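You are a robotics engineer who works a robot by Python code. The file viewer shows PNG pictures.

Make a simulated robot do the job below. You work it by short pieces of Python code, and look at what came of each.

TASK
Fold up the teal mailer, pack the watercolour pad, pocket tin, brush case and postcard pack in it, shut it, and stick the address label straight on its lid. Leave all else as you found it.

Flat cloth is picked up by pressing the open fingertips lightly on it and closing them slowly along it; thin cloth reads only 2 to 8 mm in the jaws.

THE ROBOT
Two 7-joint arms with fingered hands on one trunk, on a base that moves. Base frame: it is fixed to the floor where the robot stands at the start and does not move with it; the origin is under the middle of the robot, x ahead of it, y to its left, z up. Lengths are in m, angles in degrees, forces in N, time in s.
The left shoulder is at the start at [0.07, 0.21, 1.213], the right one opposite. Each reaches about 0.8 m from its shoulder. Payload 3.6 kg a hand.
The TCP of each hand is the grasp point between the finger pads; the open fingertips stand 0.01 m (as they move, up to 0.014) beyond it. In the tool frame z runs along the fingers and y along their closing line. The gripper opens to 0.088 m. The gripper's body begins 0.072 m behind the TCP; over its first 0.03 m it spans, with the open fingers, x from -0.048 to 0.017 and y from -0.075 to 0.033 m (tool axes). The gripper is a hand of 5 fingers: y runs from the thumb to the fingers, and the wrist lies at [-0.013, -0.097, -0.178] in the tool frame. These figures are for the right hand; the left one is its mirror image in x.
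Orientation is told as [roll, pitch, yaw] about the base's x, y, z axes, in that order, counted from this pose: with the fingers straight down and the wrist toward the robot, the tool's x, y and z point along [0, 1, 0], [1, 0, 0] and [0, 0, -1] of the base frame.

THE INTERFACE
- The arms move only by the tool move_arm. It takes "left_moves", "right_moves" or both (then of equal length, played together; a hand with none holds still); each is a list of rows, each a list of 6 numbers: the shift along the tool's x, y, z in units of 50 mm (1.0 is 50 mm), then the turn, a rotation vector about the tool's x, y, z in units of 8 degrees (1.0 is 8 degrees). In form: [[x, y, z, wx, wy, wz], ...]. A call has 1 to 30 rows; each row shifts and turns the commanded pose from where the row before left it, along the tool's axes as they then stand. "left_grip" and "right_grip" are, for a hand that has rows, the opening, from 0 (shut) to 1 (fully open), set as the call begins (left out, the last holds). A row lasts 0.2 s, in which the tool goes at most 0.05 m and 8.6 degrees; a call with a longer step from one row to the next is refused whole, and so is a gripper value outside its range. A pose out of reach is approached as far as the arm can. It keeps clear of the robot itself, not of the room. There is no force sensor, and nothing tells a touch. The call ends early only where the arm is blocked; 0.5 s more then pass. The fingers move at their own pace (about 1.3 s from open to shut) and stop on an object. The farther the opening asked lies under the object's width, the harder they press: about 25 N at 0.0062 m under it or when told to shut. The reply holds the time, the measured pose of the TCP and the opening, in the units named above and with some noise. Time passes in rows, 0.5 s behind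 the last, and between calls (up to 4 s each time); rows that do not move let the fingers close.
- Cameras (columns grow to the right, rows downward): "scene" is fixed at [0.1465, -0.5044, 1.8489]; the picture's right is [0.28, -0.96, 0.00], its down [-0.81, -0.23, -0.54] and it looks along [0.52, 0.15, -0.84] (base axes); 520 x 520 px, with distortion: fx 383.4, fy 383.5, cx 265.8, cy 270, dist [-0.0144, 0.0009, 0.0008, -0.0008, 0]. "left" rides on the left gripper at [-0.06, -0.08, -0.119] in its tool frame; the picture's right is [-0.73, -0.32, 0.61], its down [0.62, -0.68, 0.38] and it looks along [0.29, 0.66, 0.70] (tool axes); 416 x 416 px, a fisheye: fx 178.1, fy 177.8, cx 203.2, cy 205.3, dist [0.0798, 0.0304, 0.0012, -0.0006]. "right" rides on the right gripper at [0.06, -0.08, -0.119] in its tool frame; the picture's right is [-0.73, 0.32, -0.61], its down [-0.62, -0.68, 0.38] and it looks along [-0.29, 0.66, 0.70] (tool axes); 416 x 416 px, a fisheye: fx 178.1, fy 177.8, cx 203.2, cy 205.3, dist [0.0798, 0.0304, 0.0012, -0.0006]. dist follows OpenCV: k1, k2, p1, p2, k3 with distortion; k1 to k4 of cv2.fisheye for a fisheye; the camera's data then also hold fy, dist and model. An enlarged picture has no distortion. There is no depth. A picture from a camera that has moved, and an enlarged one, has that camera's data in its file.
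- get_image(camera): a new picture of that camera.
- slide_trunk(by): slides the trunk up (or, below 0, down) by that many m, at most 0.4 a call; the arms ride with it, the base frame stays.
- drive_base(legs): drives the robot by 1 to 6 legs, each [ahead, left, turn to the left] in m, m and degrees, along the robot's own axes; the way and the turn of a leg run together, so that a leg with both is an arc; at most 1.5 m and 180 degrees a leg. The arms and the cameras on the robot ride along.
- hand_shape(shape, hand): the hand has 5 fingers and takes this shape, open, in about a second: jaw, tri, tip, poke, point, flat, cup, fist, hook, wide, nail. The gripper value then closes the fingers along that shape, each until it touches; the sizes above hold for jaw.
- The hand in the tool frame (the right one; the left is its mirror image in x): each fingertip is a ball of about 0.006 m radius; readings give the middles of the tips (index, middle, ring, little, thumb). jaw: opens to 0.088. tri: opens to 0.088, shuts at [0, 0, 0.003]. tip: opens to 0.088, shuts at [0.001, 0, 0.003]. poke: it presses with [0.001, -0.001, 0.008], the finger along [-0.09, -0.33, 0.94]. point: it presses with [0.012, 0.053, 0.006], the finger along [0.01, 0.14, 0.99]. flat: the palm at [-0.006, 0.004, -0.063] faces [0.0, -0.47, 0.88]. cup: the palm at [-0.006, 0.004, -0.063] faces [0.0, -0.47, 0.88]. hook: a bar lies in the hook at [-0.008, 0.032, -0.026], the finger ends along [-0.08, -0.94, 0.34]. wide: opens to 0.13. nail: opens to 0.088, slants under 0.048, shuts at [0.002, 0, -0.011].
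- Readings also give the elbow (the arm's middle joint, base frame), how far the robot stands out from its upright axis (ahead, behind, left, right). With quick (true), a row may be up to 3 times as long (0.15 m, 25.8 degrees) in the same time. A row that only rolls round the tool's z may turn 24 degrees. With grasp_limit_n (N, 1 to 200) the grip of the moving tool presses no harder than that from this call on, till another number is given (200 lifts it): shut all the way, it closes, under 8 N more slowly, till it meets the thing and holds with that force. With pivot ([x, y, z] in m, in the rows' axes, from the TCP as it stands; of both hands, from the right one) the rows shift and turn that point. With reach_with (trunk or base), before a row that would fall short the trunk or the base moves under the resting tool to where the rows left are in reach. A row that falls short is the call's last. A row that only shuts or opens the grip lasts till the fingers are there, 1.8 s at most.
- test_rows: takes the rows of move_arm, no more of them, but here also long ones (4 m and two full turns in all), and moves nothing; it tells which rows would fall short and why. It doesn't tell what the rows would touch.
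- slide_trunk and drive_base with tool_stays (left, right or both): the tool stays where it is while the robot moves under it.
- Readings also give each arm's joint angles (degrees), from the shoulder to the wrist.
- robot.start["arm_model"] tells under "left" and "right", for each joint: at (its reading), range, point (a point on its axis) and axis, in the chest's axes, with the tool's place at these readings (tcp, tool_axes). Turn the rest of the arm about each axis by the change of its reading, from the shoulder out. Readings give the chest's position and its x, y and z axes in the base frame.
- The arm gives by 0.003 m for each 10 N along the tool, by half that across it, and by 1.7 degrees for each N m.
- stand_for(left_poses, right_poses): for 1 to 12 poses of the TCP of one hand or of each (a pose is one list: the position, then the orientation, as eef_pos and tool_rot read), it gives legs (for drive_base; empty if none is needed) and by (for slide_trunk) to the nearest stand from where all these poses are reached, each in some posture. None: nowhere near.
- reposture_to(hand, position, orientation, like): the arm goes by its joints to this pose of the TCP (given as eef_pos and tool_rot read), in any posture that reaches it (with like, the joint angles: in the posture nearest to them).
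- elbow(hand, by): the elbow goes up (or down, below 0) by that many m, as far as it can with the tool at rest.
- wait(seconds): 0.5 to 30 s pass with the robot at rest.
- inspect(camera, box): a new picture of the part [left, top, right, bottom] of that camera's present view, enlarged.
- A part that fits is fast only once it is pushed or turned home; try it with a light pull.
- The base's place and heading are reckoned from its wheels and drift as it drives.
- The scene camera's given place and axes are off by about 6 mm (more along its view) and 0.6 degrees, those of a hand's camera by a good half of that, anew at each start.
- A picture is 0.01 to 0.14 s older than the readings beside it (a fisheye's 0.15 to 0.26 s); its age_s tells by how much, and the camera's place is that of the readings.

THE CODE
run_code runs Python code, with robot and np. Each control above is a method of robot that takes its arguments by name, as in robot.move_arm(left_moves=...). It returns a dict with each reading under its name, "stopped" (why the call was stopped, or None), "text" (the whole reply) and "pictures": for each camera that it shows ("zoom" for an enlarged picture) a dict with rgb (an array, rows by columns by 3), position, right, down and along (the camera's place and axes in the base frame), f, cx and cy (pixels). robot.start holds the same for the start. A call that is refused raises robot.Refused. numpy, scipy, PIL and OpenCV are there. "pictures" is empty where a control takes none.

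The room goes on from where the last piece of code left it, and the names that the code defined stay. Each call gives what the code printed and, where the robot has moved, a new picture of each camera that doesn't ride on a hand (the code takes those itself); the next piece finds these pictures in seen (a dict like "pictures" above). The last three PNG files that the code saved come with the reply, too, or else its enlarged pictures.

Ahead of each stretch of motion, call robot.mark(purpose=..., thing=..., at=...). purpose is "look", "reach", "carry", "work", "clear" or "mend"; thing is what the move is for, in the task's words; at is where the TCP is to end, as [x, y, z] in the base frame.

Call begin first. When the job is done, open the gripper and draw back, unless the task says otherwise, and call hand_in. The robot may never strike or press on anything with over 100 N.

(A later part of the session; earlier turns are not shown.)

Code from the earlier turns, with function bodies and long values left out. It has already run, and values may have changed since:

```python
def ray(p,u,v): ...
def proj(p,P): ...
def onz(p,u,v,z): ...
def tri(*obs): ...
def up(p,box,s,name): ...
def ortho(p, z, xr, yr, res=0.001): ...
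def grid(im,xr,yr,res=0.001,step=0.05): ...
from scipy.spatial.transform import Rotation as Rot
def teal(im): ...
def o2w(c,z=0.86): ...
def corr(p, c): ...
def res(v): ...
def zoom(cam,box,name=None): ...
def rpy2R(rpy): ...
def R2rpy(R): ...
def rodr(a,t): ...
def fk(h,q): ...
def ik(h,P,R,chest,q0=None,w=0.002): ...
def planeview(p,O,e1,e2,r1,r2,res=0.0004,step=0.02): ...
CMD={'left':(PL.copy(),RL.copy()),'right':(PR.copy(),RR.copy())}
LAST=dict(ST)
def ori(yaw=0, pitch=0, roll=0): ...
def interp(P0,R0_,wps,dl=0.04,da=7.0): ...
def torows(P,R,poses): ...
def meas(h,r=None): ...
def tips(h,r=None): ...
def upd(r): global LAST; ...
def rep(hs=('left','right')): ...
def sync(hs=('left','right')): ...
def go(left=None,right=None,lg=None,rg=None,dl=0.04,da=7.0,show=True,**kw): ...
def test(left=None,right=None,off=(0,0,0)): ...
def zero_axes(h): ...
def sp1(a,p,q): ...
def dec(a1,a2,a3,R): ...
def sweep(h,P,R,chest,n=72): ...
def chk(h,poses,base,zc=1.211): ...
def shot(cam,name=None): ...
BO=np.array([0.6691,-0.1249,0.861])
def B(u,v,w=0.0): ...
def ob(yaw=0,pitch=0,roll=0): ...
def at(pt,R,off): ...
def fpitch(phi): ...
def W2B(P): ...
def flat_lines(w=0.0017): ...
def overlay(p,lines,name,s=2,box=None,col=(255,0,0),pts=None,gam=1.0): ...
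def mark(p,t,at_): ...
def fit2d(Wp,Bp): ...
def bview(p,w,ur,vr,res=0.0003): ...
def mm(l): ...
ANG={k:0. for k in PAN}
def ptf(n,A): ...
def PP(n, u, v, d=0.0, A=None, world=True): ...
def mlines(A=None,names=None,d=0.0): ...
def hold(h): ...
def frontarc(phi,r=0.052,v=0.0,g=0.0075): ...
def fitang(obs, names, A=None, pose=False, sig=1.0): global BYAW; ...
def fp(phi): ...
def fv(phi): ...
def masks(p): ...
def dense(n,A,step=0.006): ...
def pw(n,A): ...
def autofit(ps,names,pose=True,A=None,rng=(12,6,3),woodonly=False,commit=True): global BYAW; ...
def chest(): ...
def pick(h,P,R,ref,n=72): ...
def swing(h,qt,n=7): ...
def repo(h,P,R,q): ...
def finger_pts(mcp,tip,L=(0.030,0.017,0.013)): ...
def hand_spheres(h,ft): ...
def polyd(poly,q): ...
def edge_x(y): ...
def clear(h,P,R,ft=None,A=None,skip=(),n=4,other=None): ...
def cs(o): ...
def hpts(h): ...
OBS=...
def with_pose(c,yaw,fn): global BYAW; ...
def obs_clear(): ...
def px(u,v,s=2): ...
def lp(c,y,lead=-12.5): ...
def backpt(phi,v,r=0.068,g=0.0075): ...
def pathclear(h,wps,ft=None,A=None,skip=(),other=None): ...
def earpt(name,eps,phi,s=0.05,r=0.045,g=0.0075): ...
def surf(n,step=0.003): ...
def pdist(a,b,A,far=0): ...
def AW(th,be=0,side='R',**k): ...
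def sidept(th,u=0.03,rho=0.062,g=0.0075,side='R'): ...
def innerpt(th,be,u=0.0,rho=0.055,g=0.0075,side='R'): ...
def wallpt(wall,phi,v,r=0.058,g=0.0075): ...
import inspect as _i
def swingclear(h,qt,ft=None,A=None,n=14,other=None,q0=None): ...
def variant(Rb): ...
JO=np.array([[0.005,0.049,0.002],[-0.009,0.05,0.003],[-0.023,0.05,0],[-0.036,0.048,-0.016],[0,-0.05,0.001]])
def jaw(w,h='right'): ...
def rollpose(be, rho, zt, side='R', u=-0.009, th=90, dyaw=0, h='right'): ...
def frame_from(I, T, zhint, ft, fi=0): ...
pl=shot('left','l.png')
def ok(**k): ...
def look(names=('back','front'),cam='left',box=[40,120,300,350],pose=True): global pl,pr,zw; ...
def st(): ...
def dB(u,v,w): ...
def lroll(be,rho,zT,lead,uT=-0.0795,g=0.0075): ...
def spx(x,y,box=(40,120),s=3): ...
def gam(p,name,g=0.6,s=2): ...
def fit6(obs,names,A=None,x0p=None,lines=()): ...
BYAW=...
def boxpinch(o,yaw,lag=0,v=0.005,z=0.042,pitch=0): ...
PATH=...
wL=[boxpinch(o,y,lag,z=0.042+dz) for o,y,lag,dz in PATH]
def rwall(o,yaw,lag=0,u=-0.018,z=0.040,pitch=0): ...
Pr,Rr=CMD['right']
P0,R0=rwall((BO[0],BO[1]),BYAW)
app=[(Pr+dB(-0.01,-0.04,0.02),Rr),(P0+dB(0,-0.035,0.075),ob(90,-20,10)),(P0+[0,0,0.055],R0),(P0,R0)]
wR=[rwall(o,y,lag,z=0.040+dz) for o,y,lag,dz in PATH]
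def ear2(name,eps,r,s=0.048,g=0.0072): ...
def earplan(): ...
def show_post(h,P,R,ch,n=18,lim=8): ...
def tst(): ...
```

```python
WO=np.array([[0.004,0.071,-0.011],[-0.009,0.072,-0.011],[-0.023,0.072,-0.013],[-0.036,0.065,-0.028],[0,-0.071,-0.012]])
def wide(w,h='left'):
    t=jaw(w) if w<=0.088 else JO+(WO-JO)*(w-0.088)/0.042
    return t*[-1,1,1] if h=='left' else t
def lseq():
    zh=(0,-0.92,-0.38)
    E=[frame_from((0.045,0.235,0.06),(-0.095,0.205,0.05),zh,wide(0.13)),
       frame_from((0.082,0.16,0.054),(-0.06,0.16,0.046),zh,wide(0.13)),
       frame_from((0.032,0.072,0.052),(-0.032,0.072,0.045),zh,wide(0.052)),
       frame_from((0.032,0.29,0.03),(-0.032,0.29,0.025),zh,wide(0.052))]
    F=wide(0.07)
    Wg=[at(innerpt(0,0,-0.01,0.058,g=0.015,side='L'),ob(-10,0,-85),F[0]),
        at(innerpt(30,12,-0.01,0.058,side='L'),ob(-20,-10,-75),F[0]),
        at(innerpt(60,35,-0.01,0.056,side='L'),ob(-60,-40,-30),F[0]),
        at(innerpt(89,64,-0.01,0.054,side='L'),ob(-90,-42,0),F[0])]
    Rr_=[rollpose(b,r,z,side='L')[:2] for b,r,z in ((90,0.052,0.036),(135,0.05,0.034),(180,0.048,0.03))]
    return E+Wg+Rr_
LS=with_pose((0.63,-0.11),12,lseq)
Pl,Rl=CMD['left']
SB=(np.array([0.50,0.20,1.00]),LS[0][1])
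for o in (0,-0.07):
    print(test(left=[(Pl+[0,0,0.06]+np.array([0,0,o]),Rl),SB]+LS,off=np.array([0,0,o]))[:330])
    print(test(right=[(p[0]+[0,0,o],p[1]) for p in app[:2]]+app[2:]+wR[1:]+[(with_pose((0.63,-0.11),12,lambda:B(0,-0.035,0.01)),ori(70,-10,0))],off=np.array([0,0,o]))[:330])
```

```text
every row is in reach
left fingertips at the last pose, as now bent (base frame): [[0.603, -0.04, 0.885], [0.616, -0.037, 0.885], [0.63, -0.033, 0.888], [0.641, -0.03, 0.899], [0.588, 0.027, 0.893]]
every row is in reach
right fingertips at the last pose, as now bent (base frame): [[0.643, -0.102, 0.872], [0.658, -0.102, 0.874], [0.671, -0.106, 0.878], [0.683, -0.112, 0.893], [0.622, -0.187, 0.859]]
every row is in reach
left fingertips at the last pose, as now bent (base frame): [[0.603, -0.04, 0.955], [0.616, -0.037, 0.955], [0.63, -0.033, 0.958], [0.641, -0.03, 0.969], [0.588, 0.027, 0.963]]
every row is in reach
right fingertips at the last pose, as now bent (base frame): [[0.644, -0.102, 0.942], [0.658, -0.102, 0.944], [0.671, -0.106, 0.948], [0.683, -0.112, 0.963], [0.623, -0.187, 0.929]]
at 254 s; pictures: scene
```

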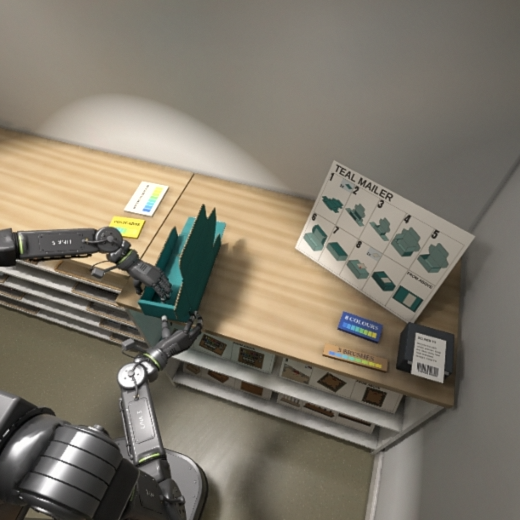

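```python
def both_clear(wl_,wr_,fl,fr,dl=0.04,da=7.0,A=None):
    a=interp(*CMD['left'],wl_,dl,da); b=interp(*CMD['right'],wr_,dl,da); n=max(len(a),len(b)); a+=[a[-1]]*(n-len(a)); b+=[b[-1]]*(n-len(b))
    for i,(l,r) in enumerate(zip(a,b)):
        print(i,'L',cs(clear('left',*l,fl,A,n=1)),' R',cs(clear('right',*r,fr,A,n=2,other=(l[0],l[1],fl))))
Pl,Rl=CMD['left']; Pr,Rr=CMD['right']
P0,R0=rwall((BO[0],BO[1]),BYAW,pitch=-12,z=0.042)
wL=[(Pl+dB(-0.004,0.004,0.06),Rl),SB]
wR=[(Pr+dB(-0.012,-0.04,0.02),Rr),(P0+dB(0,-0.04,0.07),ob(90,-24,8)),(P0+dB(0,-0.004,0.055),R0),(P0,R0,0.03)]
both_clear(wL,wR,np.array(LAST['left_fingertips']),jaw(0.04),da=8.3)
print(ok(left=wL,right=wR))
```

```text
0 L front/th4:5  R dustR/idx4:10 sideR/idx6:11
1 L front/th4:25  R dustR/idx4:16 stripR/idx6:32
2 L front/th4:35  R dustR/idx4:12 sideR/idx6:29
3 L front/ring6:36  R dustR/idx2:10 stripR/mid6:28
4 L front/ring6:34  R dustR/mid2:10 sideR/mid6:26
5 L front/ring6:41  R dustR/ring2:8 sideR/mid6:25
6 L front/mid6:52  R dustR/lit2:6 sideR/ring6:26
7 L front/mid6:67  R dustR/lit2:7 sideR/ring6:27
8 L front/mid6:84  R dustR/palm:12 sideR/ring6:30
9 L front/mid6:102  R dustR/palm:18 sideR/ring6:34
10 L front/idx6:120  R dustR/palm:28 sideR/mid6:39
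11 L table/lit6:135  R dustR/palm:38 sideR/mid6:42
12 L table/lit6:139  R sideR/mid6:35 stripR/mid6:35
13 L table/lit6:144  R stripR/mid6:28 innerR/mid6:28
14 L table/lit6:150  R stripR/idx6:23 innerR/idx6:23
15 L table/lit6:156  R stripR/idx6:22 innerR/idx6:22
16 L table/ring6:163  R innerR/idx6:12 stripR/idx6:13
17 L table/ring6:163  R stripR/idx1:14 innerR/idx1:14
True
at 254 s; pictures: scene
```

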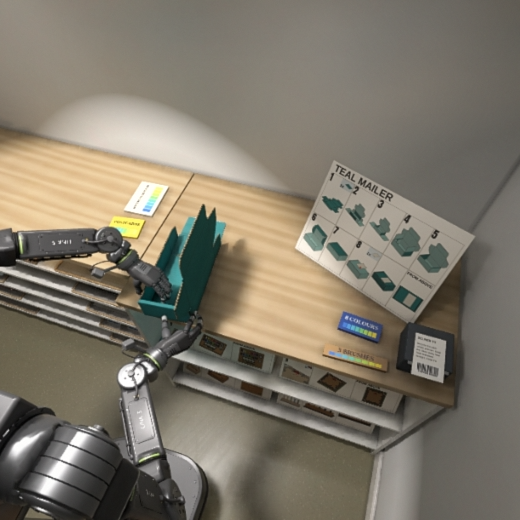

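```python
wR=[(Pr+dB(-0.01,-0.03,0.0),Rr),(Pr+dB(-0.045,-0.045,0.01),Rot.from_matrix([Rr,R0]).mean([0.85,0.15]).as_matrix()),(P0+dB(0,-0.04,0.07),ob(90,-24,8)),(P0+dB(0,-0.004,0.055),R0),(P0,R0,0.03)]
print(pathclear('right',wR[:1],np.array(LAST['right_fingertips'])),pathclear('right',wR[:3],jaw(0.06)))
if ok(left=wL,right=wR):
    mark('reach','teal mailer',P0)
    go(left=wL,right=wR,rg=0.04/0.088,da=8.3)
    st()
    zw=zoom('scene',[100,190,320,410]); autofit([zw],[],rng=(6,3)); overlay(zw,mlines(ANG),'o.png',2)
    pr=shot('right'); overlay(pr,mlines(ANG),'o3.png',2,gam=0.7)
```

```text
sideR/idx6:3 at 1/4 sideR/idx6:-1 at 0/33
left pos [0.4997 0.1991 0.9981] rpy [-68.1, -2.6, 25.0] err mm [-0.3 -0.9 -1.9] deg [-2.6  3.6 14.6] w 0.0551 q [-26.8, 56.5, -5.2, 123.0, 6.7, -7.7, 113.9]
right pos [ 0.5474 -0.0783  0.9052] rpy [-0.8, -11.6, 9.8] err mm [ 2.4 -0.6  1.7] deg [  0.2 -11.6   9.7] w 0.04 q [23.5, 26.5, -56.1, 111.3, -3.8, -70.5, 53.5]
t 258.8 stopped None chest [0.0631, -0.029, 1.2823] base [0.062, -0.0299, -0.1]
left [[-313.6, -101.6, 139.4], [-317.2, -103.5, 126.2], [-324.7, -108.0, 113.8], [-335.2, -118.3, 107.5], [-275.9, -161.0, 137.1]]
right [[-28.9, -83.7, 49.5], [-14.9, -80.8, 51.1], [-2.1, -77.7, 55.1], [10.8, -78.5, 66.5], [-10.9, -130.1, 32.3]]
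{} [ 0.656  -0.0865  0.8615] -85.36 n 204 med 0.21
at 259 s; pictures: scene, o.png, o3.png
```

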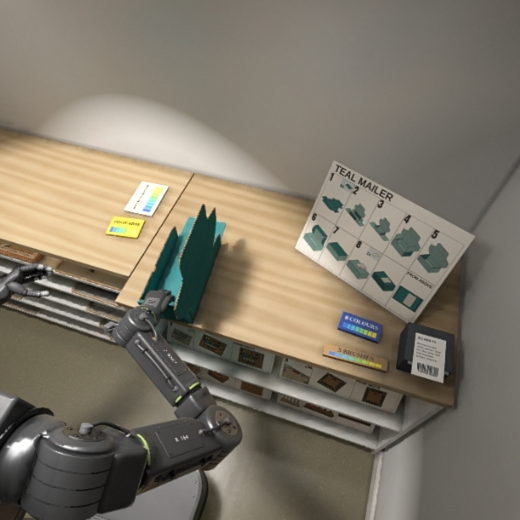

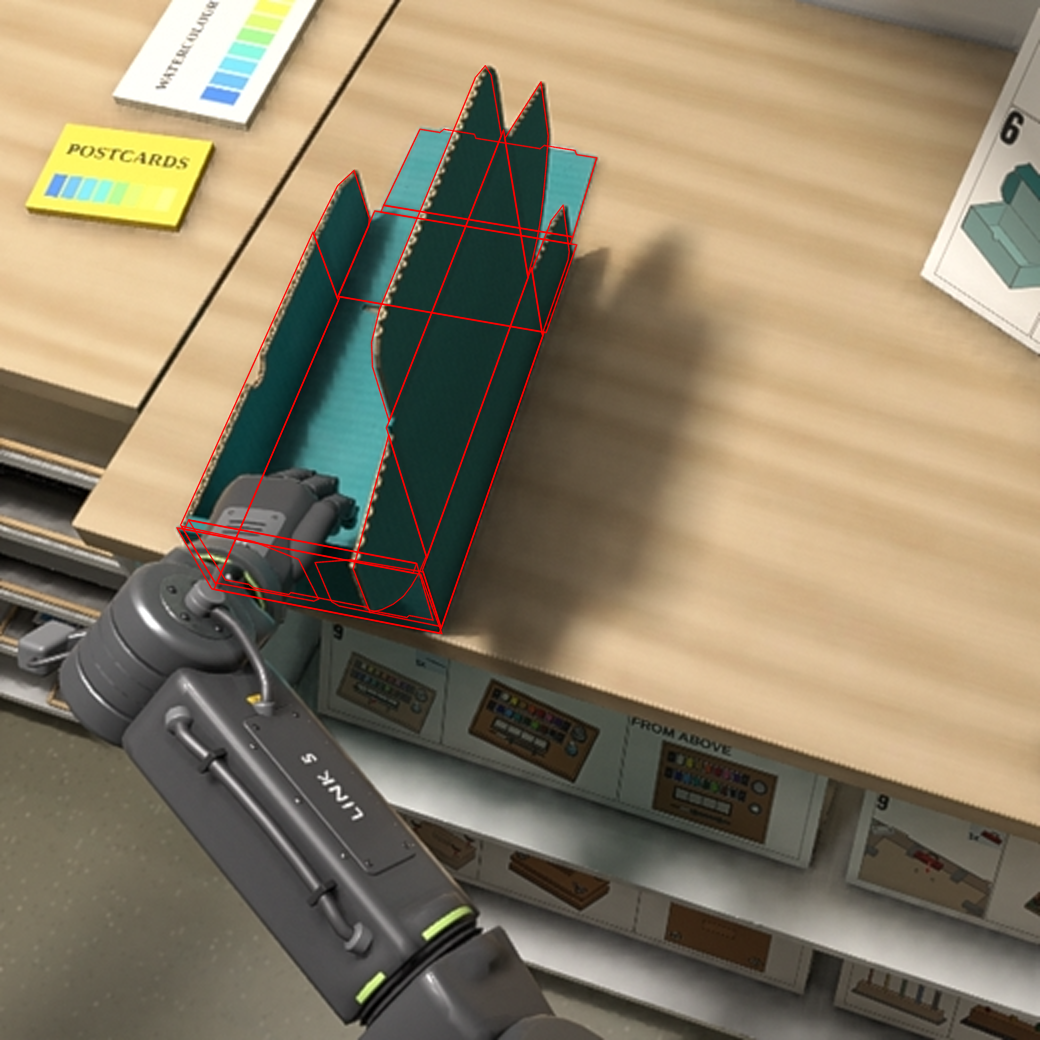

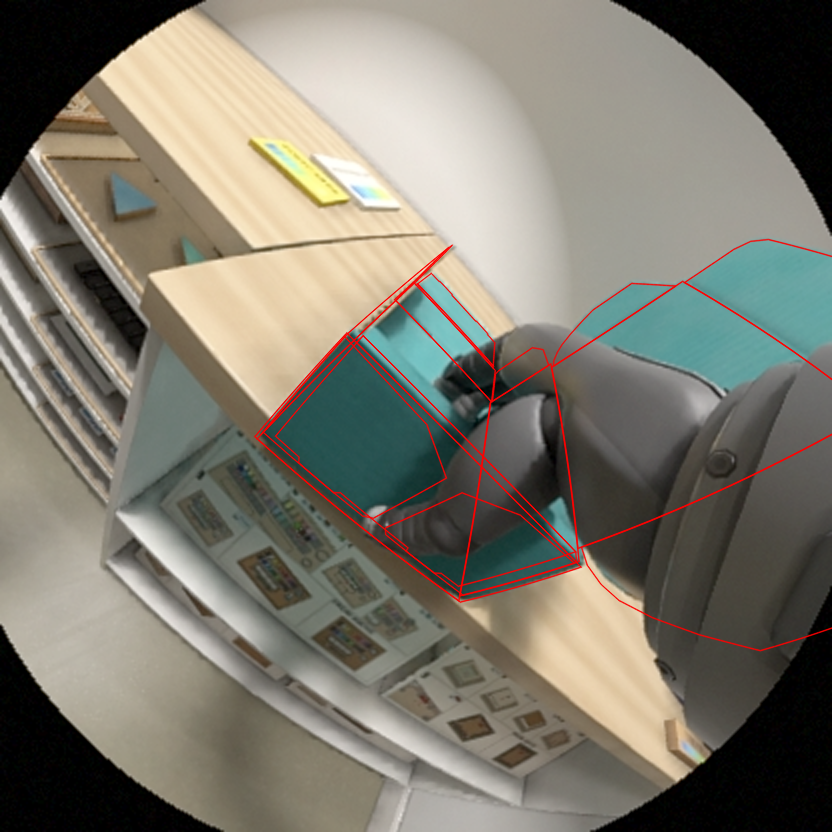

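```python
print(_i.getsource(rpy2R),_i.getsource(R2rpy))
R0=np.array([[0.,1,0],[1,0,0],[0,0,-1]])
import re
def gl(f): return [n for n in f.__code__.co_names if n in globals() and not callable(globals()[n]) and not _i.ismodule(globals()[n])]
used=set()
for k,v in list(globals().items()):
    if _i.isfunction(v) and v.__code__.co_filename.startswith('code'):
        def walk(c):
            for n in c.co_names:
                if n in globals() and not callable(globals()[n]) and not _i.ismodule(globals()[n]): used.add(n)
            for cc in c.co_consts:
                if hasattr(cc,'co_names'): walk(cc)
        walk(v.__code__)
print(sorted(used))
rep(); st()
```

```text
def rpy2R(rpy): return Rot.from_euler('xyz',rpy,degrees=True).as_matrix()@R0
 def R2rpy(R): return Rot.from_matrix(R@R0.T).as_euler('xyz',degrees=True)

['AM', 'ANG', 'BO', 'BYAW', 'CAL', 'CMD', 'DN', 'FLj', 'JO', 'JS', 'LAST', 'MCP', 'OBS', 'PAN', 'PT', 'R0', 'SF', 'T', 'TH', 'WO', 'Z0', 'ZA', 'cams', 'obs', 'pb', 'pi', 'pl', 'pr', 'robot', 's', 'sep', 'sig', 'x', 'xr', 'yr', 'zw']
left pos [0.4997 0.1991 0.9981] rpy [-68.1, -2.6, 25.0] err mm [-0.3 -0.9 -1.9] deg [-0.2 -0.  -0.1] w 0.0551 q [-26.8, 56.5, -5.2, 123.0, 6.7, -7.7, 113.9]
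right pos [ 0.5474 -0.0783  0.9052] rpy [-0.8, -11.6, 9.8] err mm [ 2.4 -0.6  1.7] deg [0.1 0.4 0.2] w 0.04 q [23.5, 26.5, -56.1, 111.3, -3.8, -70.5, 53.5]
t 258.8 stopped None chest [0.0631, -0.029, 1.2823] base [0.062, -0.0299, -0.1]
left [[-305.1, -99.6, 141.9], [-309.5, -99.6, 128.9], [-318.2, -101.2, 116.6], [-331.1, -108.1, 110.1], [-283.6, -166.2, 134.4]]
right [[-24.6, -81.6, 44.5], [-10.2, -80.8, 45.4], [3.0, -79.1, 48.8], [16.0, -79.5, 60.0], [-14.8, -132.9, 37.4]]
at 259 s; pictures: none, as the robot has not moved
```

```python
PATH=[((0.638,-0.122),-77,6),((0.622,-0.145),-60,7),((0.62,-0.145),-35,7),((0.62,-0.138),-10,7),((0.63,-0.11),12,7)]
prev=((BO[0],BO[1]),BYAW)
for o,y,l in PATH:
    print([min(with_pose(np.array(prev[0])*(1-t)+np.array(o)*t,prev[1]*(1-t)+y*t,obs_clear).values()) for t in (0.33,0.66,1)],end=' '); prev=(o,y)
wR=[]
prev=((BO[0],BO[1]),BYAW,5)
for o,y,l in PATH:
    for t in (0.5,1): wR.append(rwall(np.array(prev[0])*(1-t)+np.array(o)*t,prev[1]*(1-t)+y*t,l,z=0.042,pitch=-12))
    prev=(o,y,l)
Pg,Rg=rwall((BO[0],BO[1]),BYAW,3,z=0.042,pitch=-12)
if ok(right=[(Pg,Rg)]+wR):
    go(right=[(Pg,Rg)],rg=0.0,grasp_limit_n=200,show=False)
    go(right=hold('right')); st()
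    zw=zoom('scene',[100,190,320,410]); overlay(zw,mlines(ANG),'o.png',2)
```

```text
[115, 114, 114] [99, 90, 80] [49, 36, 40] [37, 32, 50] [76, 104, 123] TEST right : right hand would fall short: row 11 (row 11: joint 6 at its end (1 is at the shoulder); short by 0.012 m and 5.0 degrees; no clear posture reaches the last pose from here; it does with the base 0.1 m ahead and 0.0 to the left; it does with the tool turned by [-28.0, -10.0, 0.0] degrees about the base axes; with reach_with the robot looks for a place from which the rows are in reach)
right fingerti
at 259 s; pictures: scene
```

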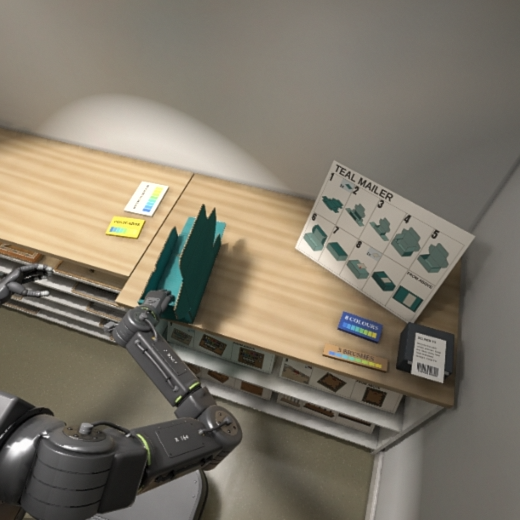

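```python
PATH=[((0.640,-0.118),-77,5,-12),((0.626,-0.135),-60,6,-12),((0.624,-0.135),-35,6,-11),((0.624,-0.128),-10,6,-8),((0.628,-0.10),8,6,-3)]
wR=[];prev=((BO[0],BO[1]),BYAW,5,-12)
for o,y,l,p_ in PATH:
    for t in (0.5,1):
        c_=np.array(prev[0])*(1-t)+np.array(o)*t; y_=prev[1]*(1-t)+y*t
        wR.append(rwall(c_,y_,l,z=0.042,pitch=prev[3]*(1-t)+p_*t)); print(min(with_pose(c_,y_,obs_clear).values()),end=' ')
    prev=(o,y,l,p_)
if ok(right=[(Pg,Rg)]+wR):
    go(right=[(Pg,Rg)],rg=0.0,grasp_limit_n=200,show=False)
    go(right=hold('right')); st()
    zw=zoom('scene',[100,190,320,410]); overlay(zw,mlines(ANG),'o.png',2)
```

```text
113 110 85 70 27 30 22 45 79 110 right pos [ 0.5464 -0.078   0.9048] rpy [0.2, -11.7, 7.9] err mm [ 1.2 -0.5  1.3] deg [0.2 0.3 0.3] w 0.0029 q [22.8, 25.9, -55.5, 111.2, -4.9, -70.9, 55.2]
t 260.6 stopped None chest [0.0632, -0.029, 1.2823] base [0.062, -0.0299, -0.1]
left [[-305.0, -99.6, 141.9], [-309.4, -99.6, 128.9], [-318.1, -101.2, 116.6], [-331.0, -108.1, 110.1], [-283.5, -166.2, 134.4]]
right [[-25.0, -100.5, 41.7], [-8.4, -102.3, 41.4], [5.7, -104.6, 42.9], [19.2, -105.1, 54.2], [-19.2, -116.6, 39.2]]
at 261 s; pictures: scene, o.png
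```

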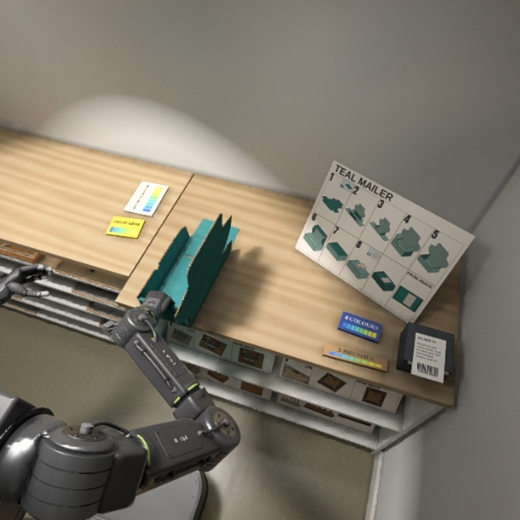

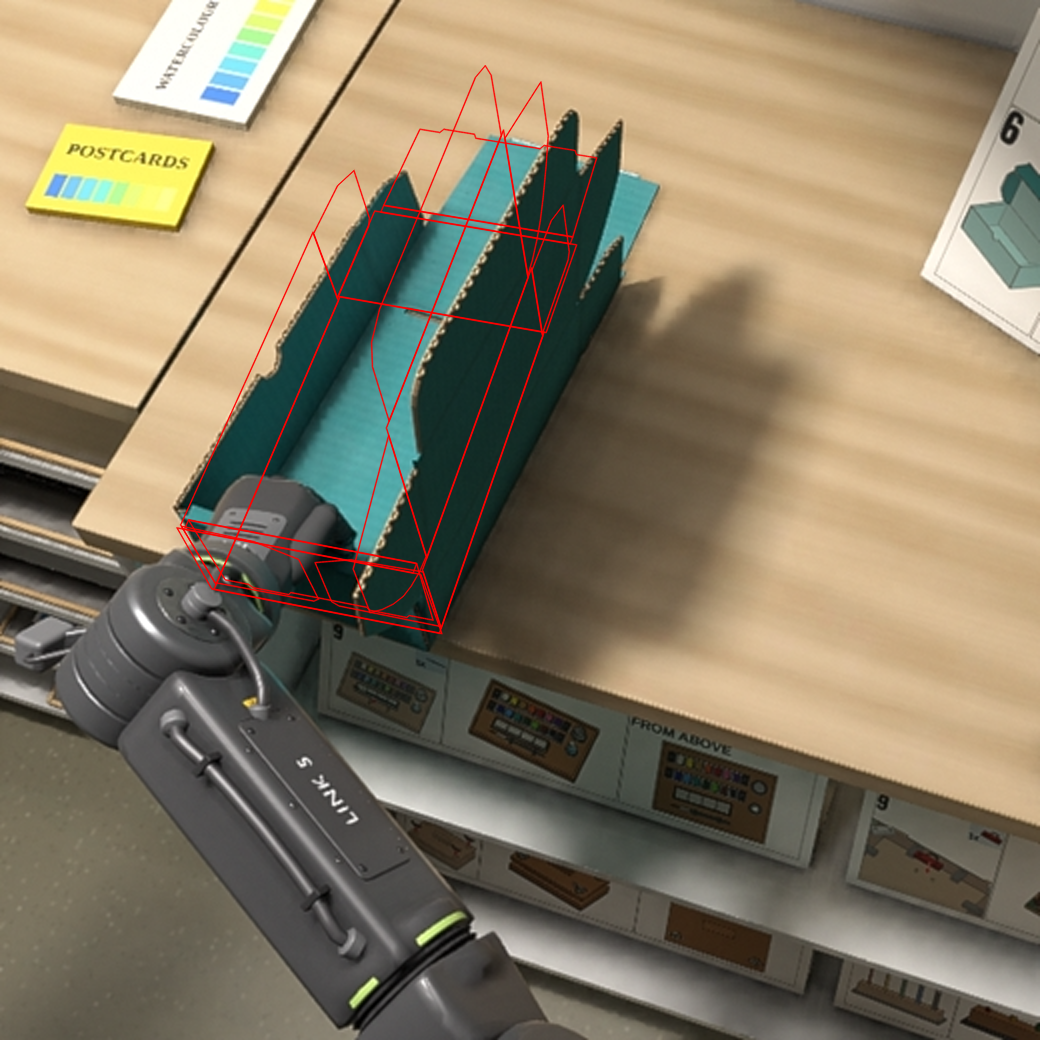

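```python
BO[:2]=(0.653,-0.103); BYAW=-93.5; autofit([zw],[],rng=(12,6,3))
PATH=[((0.640,-0.122),-83,12,-12),((0.626,-0.138),-62,12,-12),((0.624,-0.138),-37,12,-11),((0.624,-0.132),-14,12,-8),((0.626,-0.095),3,12,-3)]
wR=[];prev=((BO[0],BO[1]),BYAW,12,-12)
for o,y,l,p_ in PATH:
    for t in (0.5,1):
        c_=np.array(prev[0])*(1-t)+np.array(o)*t; y_=prev[1]*(1-t)+y*t
        wR.append(rwall(c_,y_,l,z=0.042,pitch=prev[3]*(1-t)+p_*t)); print(min(with_pose(c_,y_,obs_clear).values()),end=' ')
    prev=(o,y,l,p_)
print(wR[0][0],CMD['right'][0])
if ok(right=wR):
    mark('carry','teal mailer',wR[-1][0])
    go(right=wR,dl=0.02,da=6.0)
    BO[:2]=(0.626,-0.095); BYAW=3
    zw=zoom('scene',[100,190,320,410]); autofit([zw],[],rng=(20,12,6,3)); overlay(zw,mlines(ANG),'o.png',2); st()
```

```text
{} [ 0.6531 -0.0999  0.8615] -93.28 n 234 med 0.46
152 140 103 81 35 30 28 30 61 95 [ 0.5363 -0.0965  0.9035] [ 0.5452 -0.0775  0.9035]
right pos [ 0.6151 -0.2048  0.9028] rpy [0.4, -3.1, 105.2] err mm [ 1.3  0.7 -0.7] deg [-0.   0.4  0.2] w 0.0015 q [63.5, 30.9, -78.4, 50.9, 115.4, -75.1, -96.7]
t 265.5 stopped None chest [0.0644, -0.0288, 1.283] base [0.062, -0.0299, -0.1]
{} [ 0.6317 -0.0971  0.8615] 0.41 n 163 med 0.36
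left [[-97.3, 307.1, 141.7], [-97.6, 311.5, 128.7], [-99.8, 320.0, 116.4], [-107.7, 332.4, 109.9], [-162.1, 280.8, 134.2]]
right [[-24.6, -100.8, 37.4], [-9.4, -100.6, 39.0], [4.7, -99.8, 41.2], [17.3, -96.4, 52.4], [-14.4, -116.3, 39.2]]
at 266 s; pictures: scene, o.png
```

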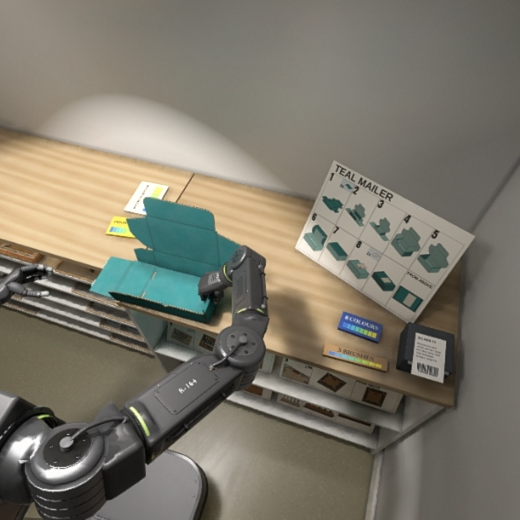

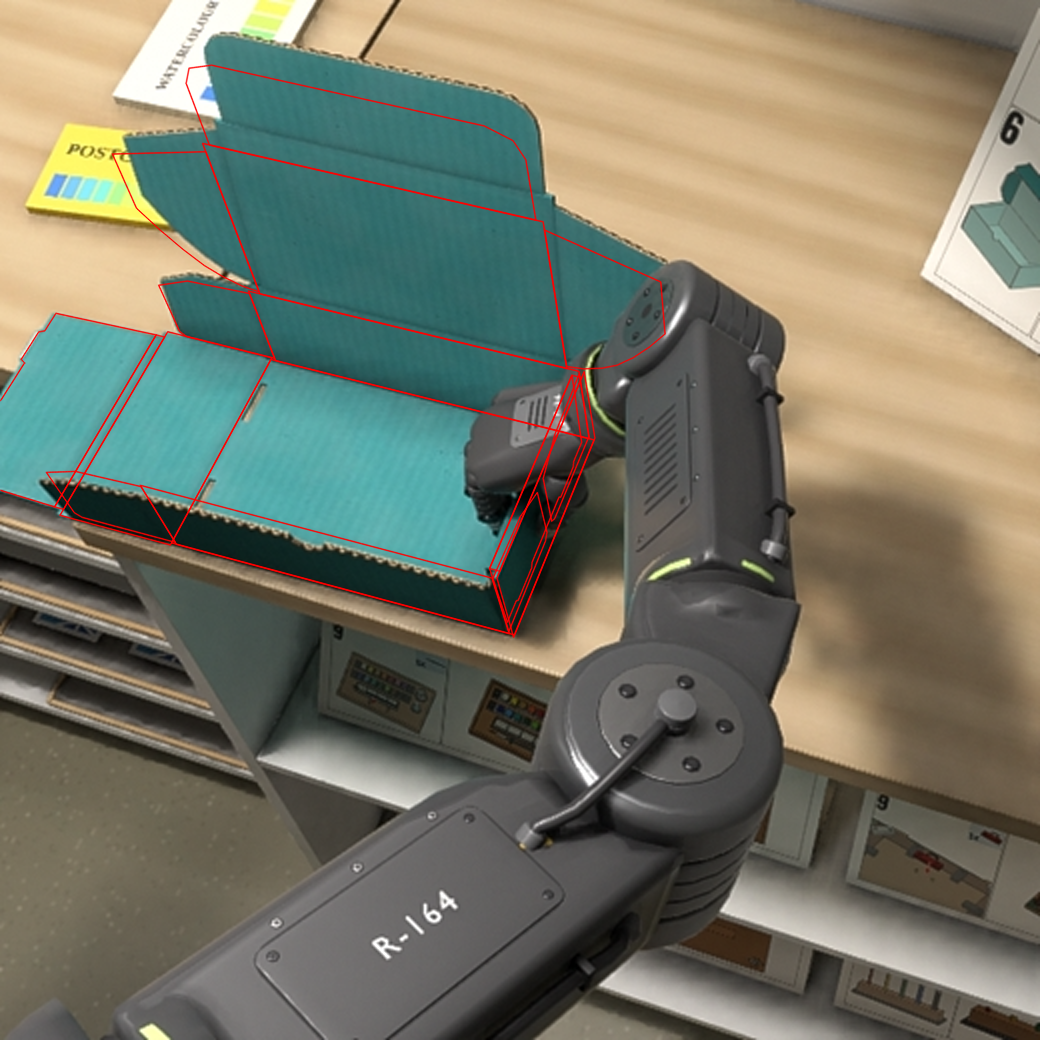

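```python
def zs():
    global zw
    zw=zoom('scene',[70,180,290,400]); return zw
zs(); autofit([zw],['back','front','dustR'],rng=(14,8,4,3)); overlay(zw,mlines(ANG),'o.png',2)
print(cs(clear('right',*meas('right'),n=6)))
for yaw,pit in ((90,-8),(70,-8),(50,-8),(30,-10)):
    Pa,Ra=B(-0.002,-0.040,0.0105),ob(yaw,pit,0)
    print(yaw,cs(clear('right',Pa,Ra,jaw(0.035),n=5)),'| inner90',cs(clear('right',Pa,Ra,jaw(0.035),AW(90,90,'L'),skip=('th4','idx6','mid6','ring6'),n=3)))
    show_post('right',Pa,Ra,chest(),lim=10)
```

```text
{'back': 84.3, 'front': 111.0, 'dustR': 3.6} [ 0.6316 -0.0965  0.8615] 0.5 n 266 med 0.30
sideR/th4:-3 innerR/idx6:-2 feR/th4:-0 beR/ring6:2 stripR/th1:9 front/idx1:10
90 base/th4:-4 table/th4:-2 stripR/palm:13 innerR/palm:13 sideR/flange:14 | inner90 table/th4:-2 base/th3:4 stripR/palm:13
[ 0.63  -0.137  0.872] [ 0. -8. 91.]
     mg 24 [  77.   22. -123.   48.  -14.   50.   75.] [ 0.41 -0.33  1.2 ]
     mg 22 [  69.   25. -102.   48.  142.  -53.  -95.] [ 0.4  -0.34  1.17]
     mg 28 [  69.   25. -102.   48.  -38.   53.   85.] [ 0.4  -0.34  1.17]
     mg 21 [ 60.  25. -80.  48. 120. -60. -88.] [ 0.39 -0.34  1.14]
     mg 21 [ 60.  25. -80.  48. -60.  60.  92.] [ 0.39 -0.34  1.14]
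     mg 14 [ 52.  22. -58.  48. 101. -67. -85.] [ 0.37 -0.33  1.11]
     mg 14 [ 52.  22. -58.  48. -79.  67.  95.] [ 0.37 -0.33  1.11]
70 base/th4:-4 table/th4:-2 stripR/palm:11 innerR/palm:11 sideR/palm:13 | inner90 table/th4:-2 base/th3:4 stripR/palm:11
[ 0.63  -0.137  0.872] [ 0. -8. 71.]
     mg 21 [  80.   29. -126.   67.  -13.   25.   89.] [ 0.4  -0.37  1.22]
     mg 32 [  69.   34. -103.   67.  132.  -31.  -70.] [ 0.38 -0.38  1.18]
     mg 44 [  69.   34. -103.   67.  -48.   31.  110.] [ 0.38 -0.38  1.18]
     mg 40 [ 56.  34. -79.  67. 108. -41. -61.] [ 0.36 -0.38  1.14]
     mg 40 [ 56.  34. -79.  67. -72.  41. 119.] [ 0.36 -0.38  1.14]
     mg 29 [ 44.  30. -56.  67.  89. -52. -59.] [ 0.34 -0.37  1.1 ]
     mg 29 [ 44.  30. -56.  67. -91.  52. 121.] [ 0.34 -0.37  1.1 ]
     mg 18 [ 36.  22. -35.  67.  74. -63. -61.] [ 0.32 -0.34  1.06]
     mg 18 [  36.   22.  -35.   67. -106.   63.  119.] [ 0.32 -0.34  1.06]
50 base/th4:-4 table/th4:-2 front/th0:6 stripR/palm:11 innerR/palm:11 | inner90 table/th4:-2 base/th3:4 front/th0:6
[ 0.63  -0.137  0.872] [-0. -8. 51.]
     mg 21 [  82.   33. -126.   79.  108.   -4.  -19.] [ 0.4  -0.38  1.23]
     mg 11 [  82.   33. -126.   79.  -72.    4.  161.] [ 0.4  -0.38  1.23]
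     mg 44 [  68.   38. -103.   79.   85.  -17.  -11.] [ 0.37 -0.4   1.18]
     mg 51 [ 52.  38. -77.  79.  75. -30. -17.] [ 0.34 -0.4   1.13]
     mg 39 [ 38.  33. -54.  79.  66. -42. -24.] [ 0.31 -0.38  1.08]
     mg 16 [  38.   33.  -54.   79. -114.   42.  156.] [ 0.31 -0.38  1.08]
     mg 28 [ 29.  24. -33.  79.  56. -53. -33.] [ 0.29 -0.35  1.04]
     mg 25 [  29.   24.  -33.   79. -124.   53.  147.] [ 0.29 -0.35  1.04]
     mg 18 [ 23.  12. -16.  79.  46. -63. -42.] [ 0.28 -0.3   1.02]
     mg 18 [  23.   12.  -16.   79. -134.   63.  138.] [ 0.28 -0.3   1.02]
30 base/th4:-4 table/th4:-2 front/th0:0 stripR/palm:11 innerR/palm:11 | inner90 table/th4:-2 front/th0:0 base/th3:3
[ 0.63  -0.137  0.872] [  0. -10.  31.]
     mg 21 [  81.   33. -126.   88.    7.  -22.   95.] [ 0.4  -0.39  1.22]
     mg 45 [  66.   39. -102.   88.   24.  -26.   61.] [ 0.36 -0.41  1.17]
     mg 48 [ 48.  39. -77.  88.  32. -33.  36.] [ 0.33 -0.41  1.12]
     mg 16 [  48.   39.  -77.   88. -148.   33. -144.] [ 0.33 -0.41  1.12]
     mg 40 [ 33.  33. -53.  88.  34. -41.  16.] [ 0.29 -0.38  1.07]
     mg 32 [ 23.  23. -33.  88.  32. -49.  -1.] [ 0.27 -0.34  1.03]
     mg 25 [ 17.  11. -17.  88.  28. -56. -17.] [ 0.25 -0.29  1.  ]
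     mg 19 [ 14.  -3.  -2.  88.  21. -62. -32.] [ 0.24 -0.22  0.99]
at 266 s; pictures: o.png
```

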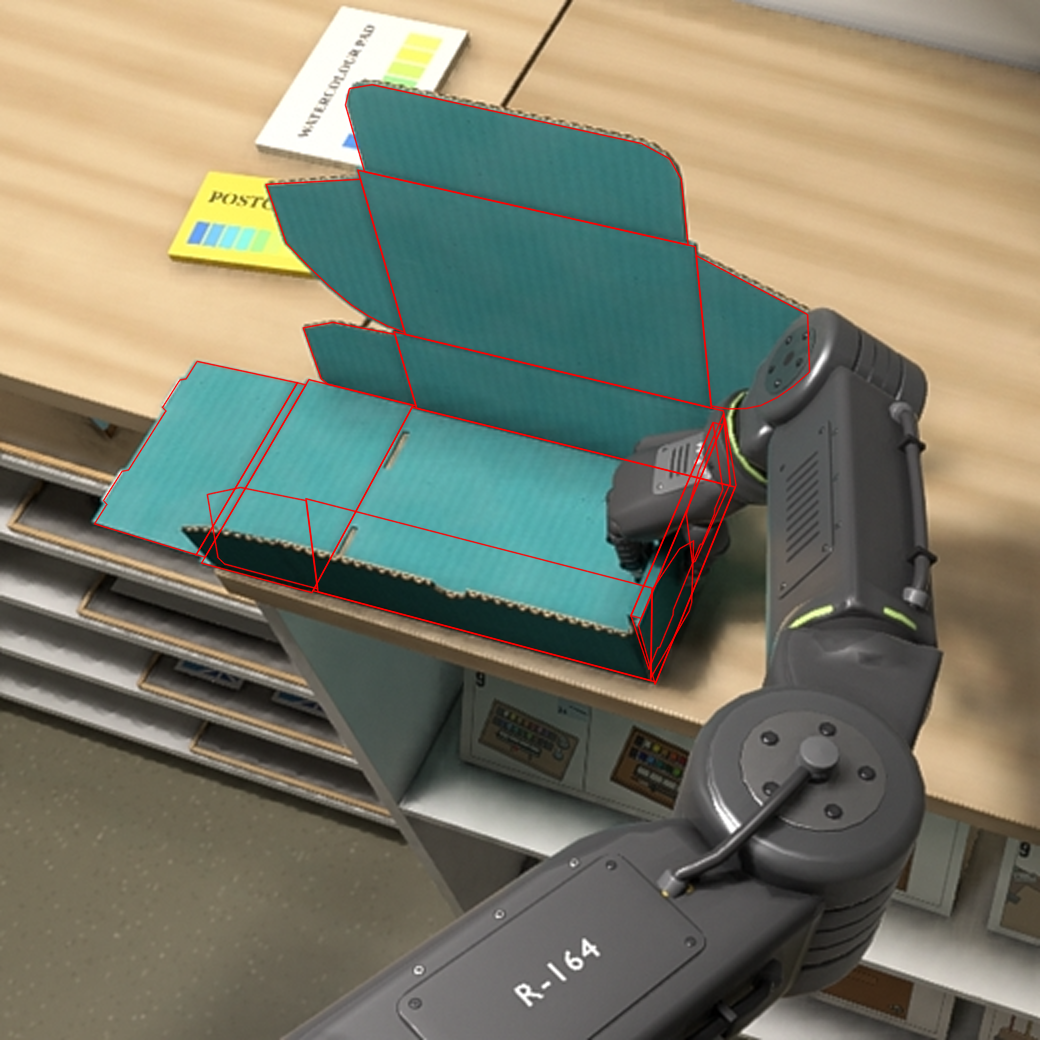

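```python
A=fitang([(zw,px(185,528),'feL',(-128,177),0),(zw,px(632,634),'front',(-145,-109.5),0)],['front']); ANG.update(A); ANG['dustR']=1
upd(robot.hand_shape(shape='wide',hand='left')); print(LAST['left_fingertips'],LAST['left_width'])
Pr,Rr=CMD['right']
Pa,Ra=B(-0.002,-0.035,0.011),ob(70,0,0)
wR=[(Pr+[0,0,0.004],Rr,0.002),(Pr+[0,0,0.055],ob(95,-2,0),0.03),(Pa+[0,-0.015,0.088],ob(80,0,0)),(Pa+[0,0,0.05],Ra),(Pa+[0,0,0.008],Ra,0.025),(Pa-[0,0,0.006],Ra,0.007)]
print(pathclear('right',wR[:5],jaw(0.035)),ok(right=wR))
```

```text
{'front': np.float64(84.5)} [ 0.6316 -0.0965  0.8615] 0.5 res [-0.6 -0.9 -1.3 -0.1]
[[-0.0046, 0.0692, -0.0106], [0.0092, 0.0677, -0.0091], [0.0227, 0.067, -0.0112], [0.0381, 0.0618, -0.0269], [0.0001, -0.0697, -0.0121]] 0.1279
base/mid6:8 at 19/20 True
at 266 s; pictures: scene
```

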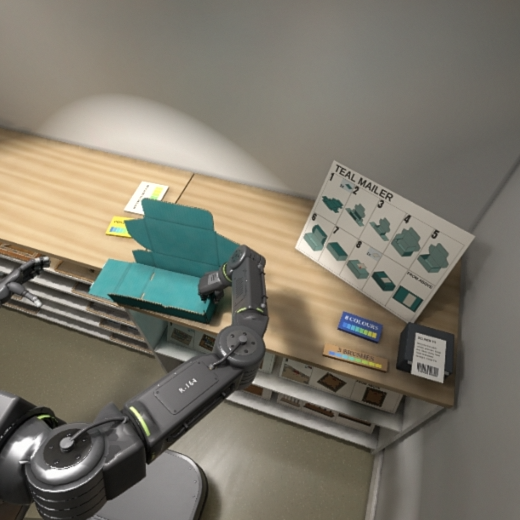

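```python
WO=np.array(LAST['left_fingertips'])*[-1,1,1]
def wide(w,h='left'):
    t=jaw(w) if w<=0.088 else JO+(WO-JO)*(w-0.088)/0.040
    return t*[-1,1,1] if h=='left' else t
def ear_angles(P,R,ft):
    # smallest ear angles that clear the hand (ears pushed from outside)
    out=[]
    for n_ in ('feL','beL'):
        e=0
        for e_ in np.arange(140,-1,-2.):
            A=dict(ANG); A[n_]=e_
            d=[x for x in clear('left',P,R,ft,A,n=30) if x[1]==n_][0]
            if d[0]<0: e=(e_+2,d[2]); break
        out.append(e)
    return out
zh=(0,-0.92,-0.38); F1=wide(0.128); F2=wide(0.058)
K=[((-0.098,0.215,0.05),(0.035,0.25,0.06),F1),((-0.095,0.163,0.044),(0.038,0.200,0.054),F1),((-0.047,0.156,0.044),(0.088,0.190,0.054),F1),((-0.049,0.157,0.044),(0.089,0.160,0.053),F1),
   ((-0.035,0.144,0.044),(0.035,0.144,0.052),F2),((-0.035,0.11,0.044),(0.035,0.11,0.052),F2),((-0.035,0.074,0.044),(0.035,0.074,0.052),F2)]
EP=[frame_from(I_,T_,zh,F_) for T_,I_,F_ in K]
for (P,R),k in zip(EP,K):
    ea=ear_angles(P,R,k[2])
    print(np.round(R2rpy(R)),ea,cs([c for c in clear('left',P,R,k[2],n=8,other=(Pa,Ra,jaw(0.035))) if c[1] not in ('feL','beL')][:4]))
print(cs(clear('left',*EP[1],F1)),ok(left=EP))
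```

```text
[-68.  -3.  17.] [0, 0] innerL/lit6:19 table/lit6:20 stripL/th4:54 sideL/th4:54
[-68.  -3.  17.] [0, 0] innerL/lit6:12 table/lit6:14 stripL/ring6:24 sideL/ring6:28
[-68.  -3.  16.] [(np.float64(40.0), 'th4'), 0] innerL/lit6:13 table/lit6:14 stripL/lit6:24 sideL/ring6:25
[-68.  -2.   3.] [(np.float64(38.0), 'th3'), (np.float64(8.0), 'idx3')] table/lit6:13 sideL/lit6:13 stripL/lit6:15 innerL/lit6:15
[-68.  -3.   3.] [(np.float64(60.0), 'th4'), (np.float64(60.0), 'idx6')] sideL/lit6:12 table/lit6:14 stripL/lit5:16 innerL/lit4:18
[-68.  -3.   3.] [(np.float64(100.0), 'th4'), (np.float64(100.0), 'idx6')] sideL/lit6:12 table/lit6:14 base/ring6:20 stripL/palm:24
[-68.  -3.   3.] [(np.float64(140.0), 'th4'), (np.float64(140.0), 'idx6')] base/lit6:12 sideL/lit6:13 table/lit6:14 back/ring4:25
feL/th2:2 innerL/lit6:12 table/lit6:14 stripL/ring6:24 True
at 266 s; pictures: scene
```

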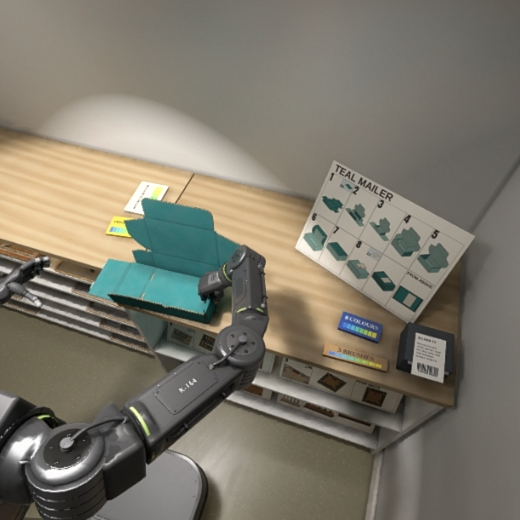

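```python
wL=[(EP[0][0]+[-0.01,0.02,0.02],EP[0][1],0.012),EP[0]+(0.008,)]
print(pathclear('left',wL,F1))
mark('reach','teal mailer',Pa)
go(right=wR,left=wL,rg=0.035/0.088)
st(); print(LAST['right_fingertips'])
def look(names=(),pose=True,rng=(8,4,3)):
    global pl,pr
    zs(); pl=shot('left'); pr=shot('right')
    if names is not None: autofit([zw],list(names),pose=pose,rng=rng)
    overlay(zw,mlines(ANG),'o.png',2)
    overlay(pl,mlines(ANG),'o2.png',2,gam=0.7); overlay(pr,mlines(ANG),'o3.png',2,gam=0.7)
look()
```

```text
innerL/lit6:19 at 14/15
left pos [0.6013 0.1267 0.9097] rpy [-68.1, -2.5, 16.3] err mm [ 0.5  0.3 -0.4] deg [-0.2  0.  -0.3] w 0.1293 q [16.8, 45.7, -47.1, 89.2, 10.1, 3.3, 109.3]
right pos [ 0.6314 -0.1307  0.8724] rpy [0.0, -0.4, 70.7] err mm [1.5 0.8 5.9] deg [ 0.4 -0.1  0.2] w 0.0345 q [61.1, 30.7, -84.6, 66.0, 100.2, -42.9, -50.2]
t 270.9 stopped None chest [0.0631, -0.0292, 1.2849] base [0.062, -0.0299, -0.1]
left [[35.6, 250.7, 59.7], [35.2, 255.5, 47.2], [35.0, 264.1, 35.1], [23.1, 280.5, 25.6], [-98.7, 215.8, 50.0]]
right [[2.2, -10.9, 7.2], [15.5, -15.4, 7.7], [29.8, -18.8, 11.1], [41.2, -22.2, 21.8], [-9.0, -57.5, 9.0]]
[[0.0054, 0.0228, 0.0039], [-0.0087, 0.0231, 0.0034], [-0.0233, 0.0247, 0.0], [-0.0351, 0.0255, -0.0107], [0.0001, -0.0248, 0.0017]]
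{} [ 0.626  -0.0951  0.8615] 2.03 n 270 med 0.56
at 271 s; pictures: scene, o.png, o2.png, o3.png
```

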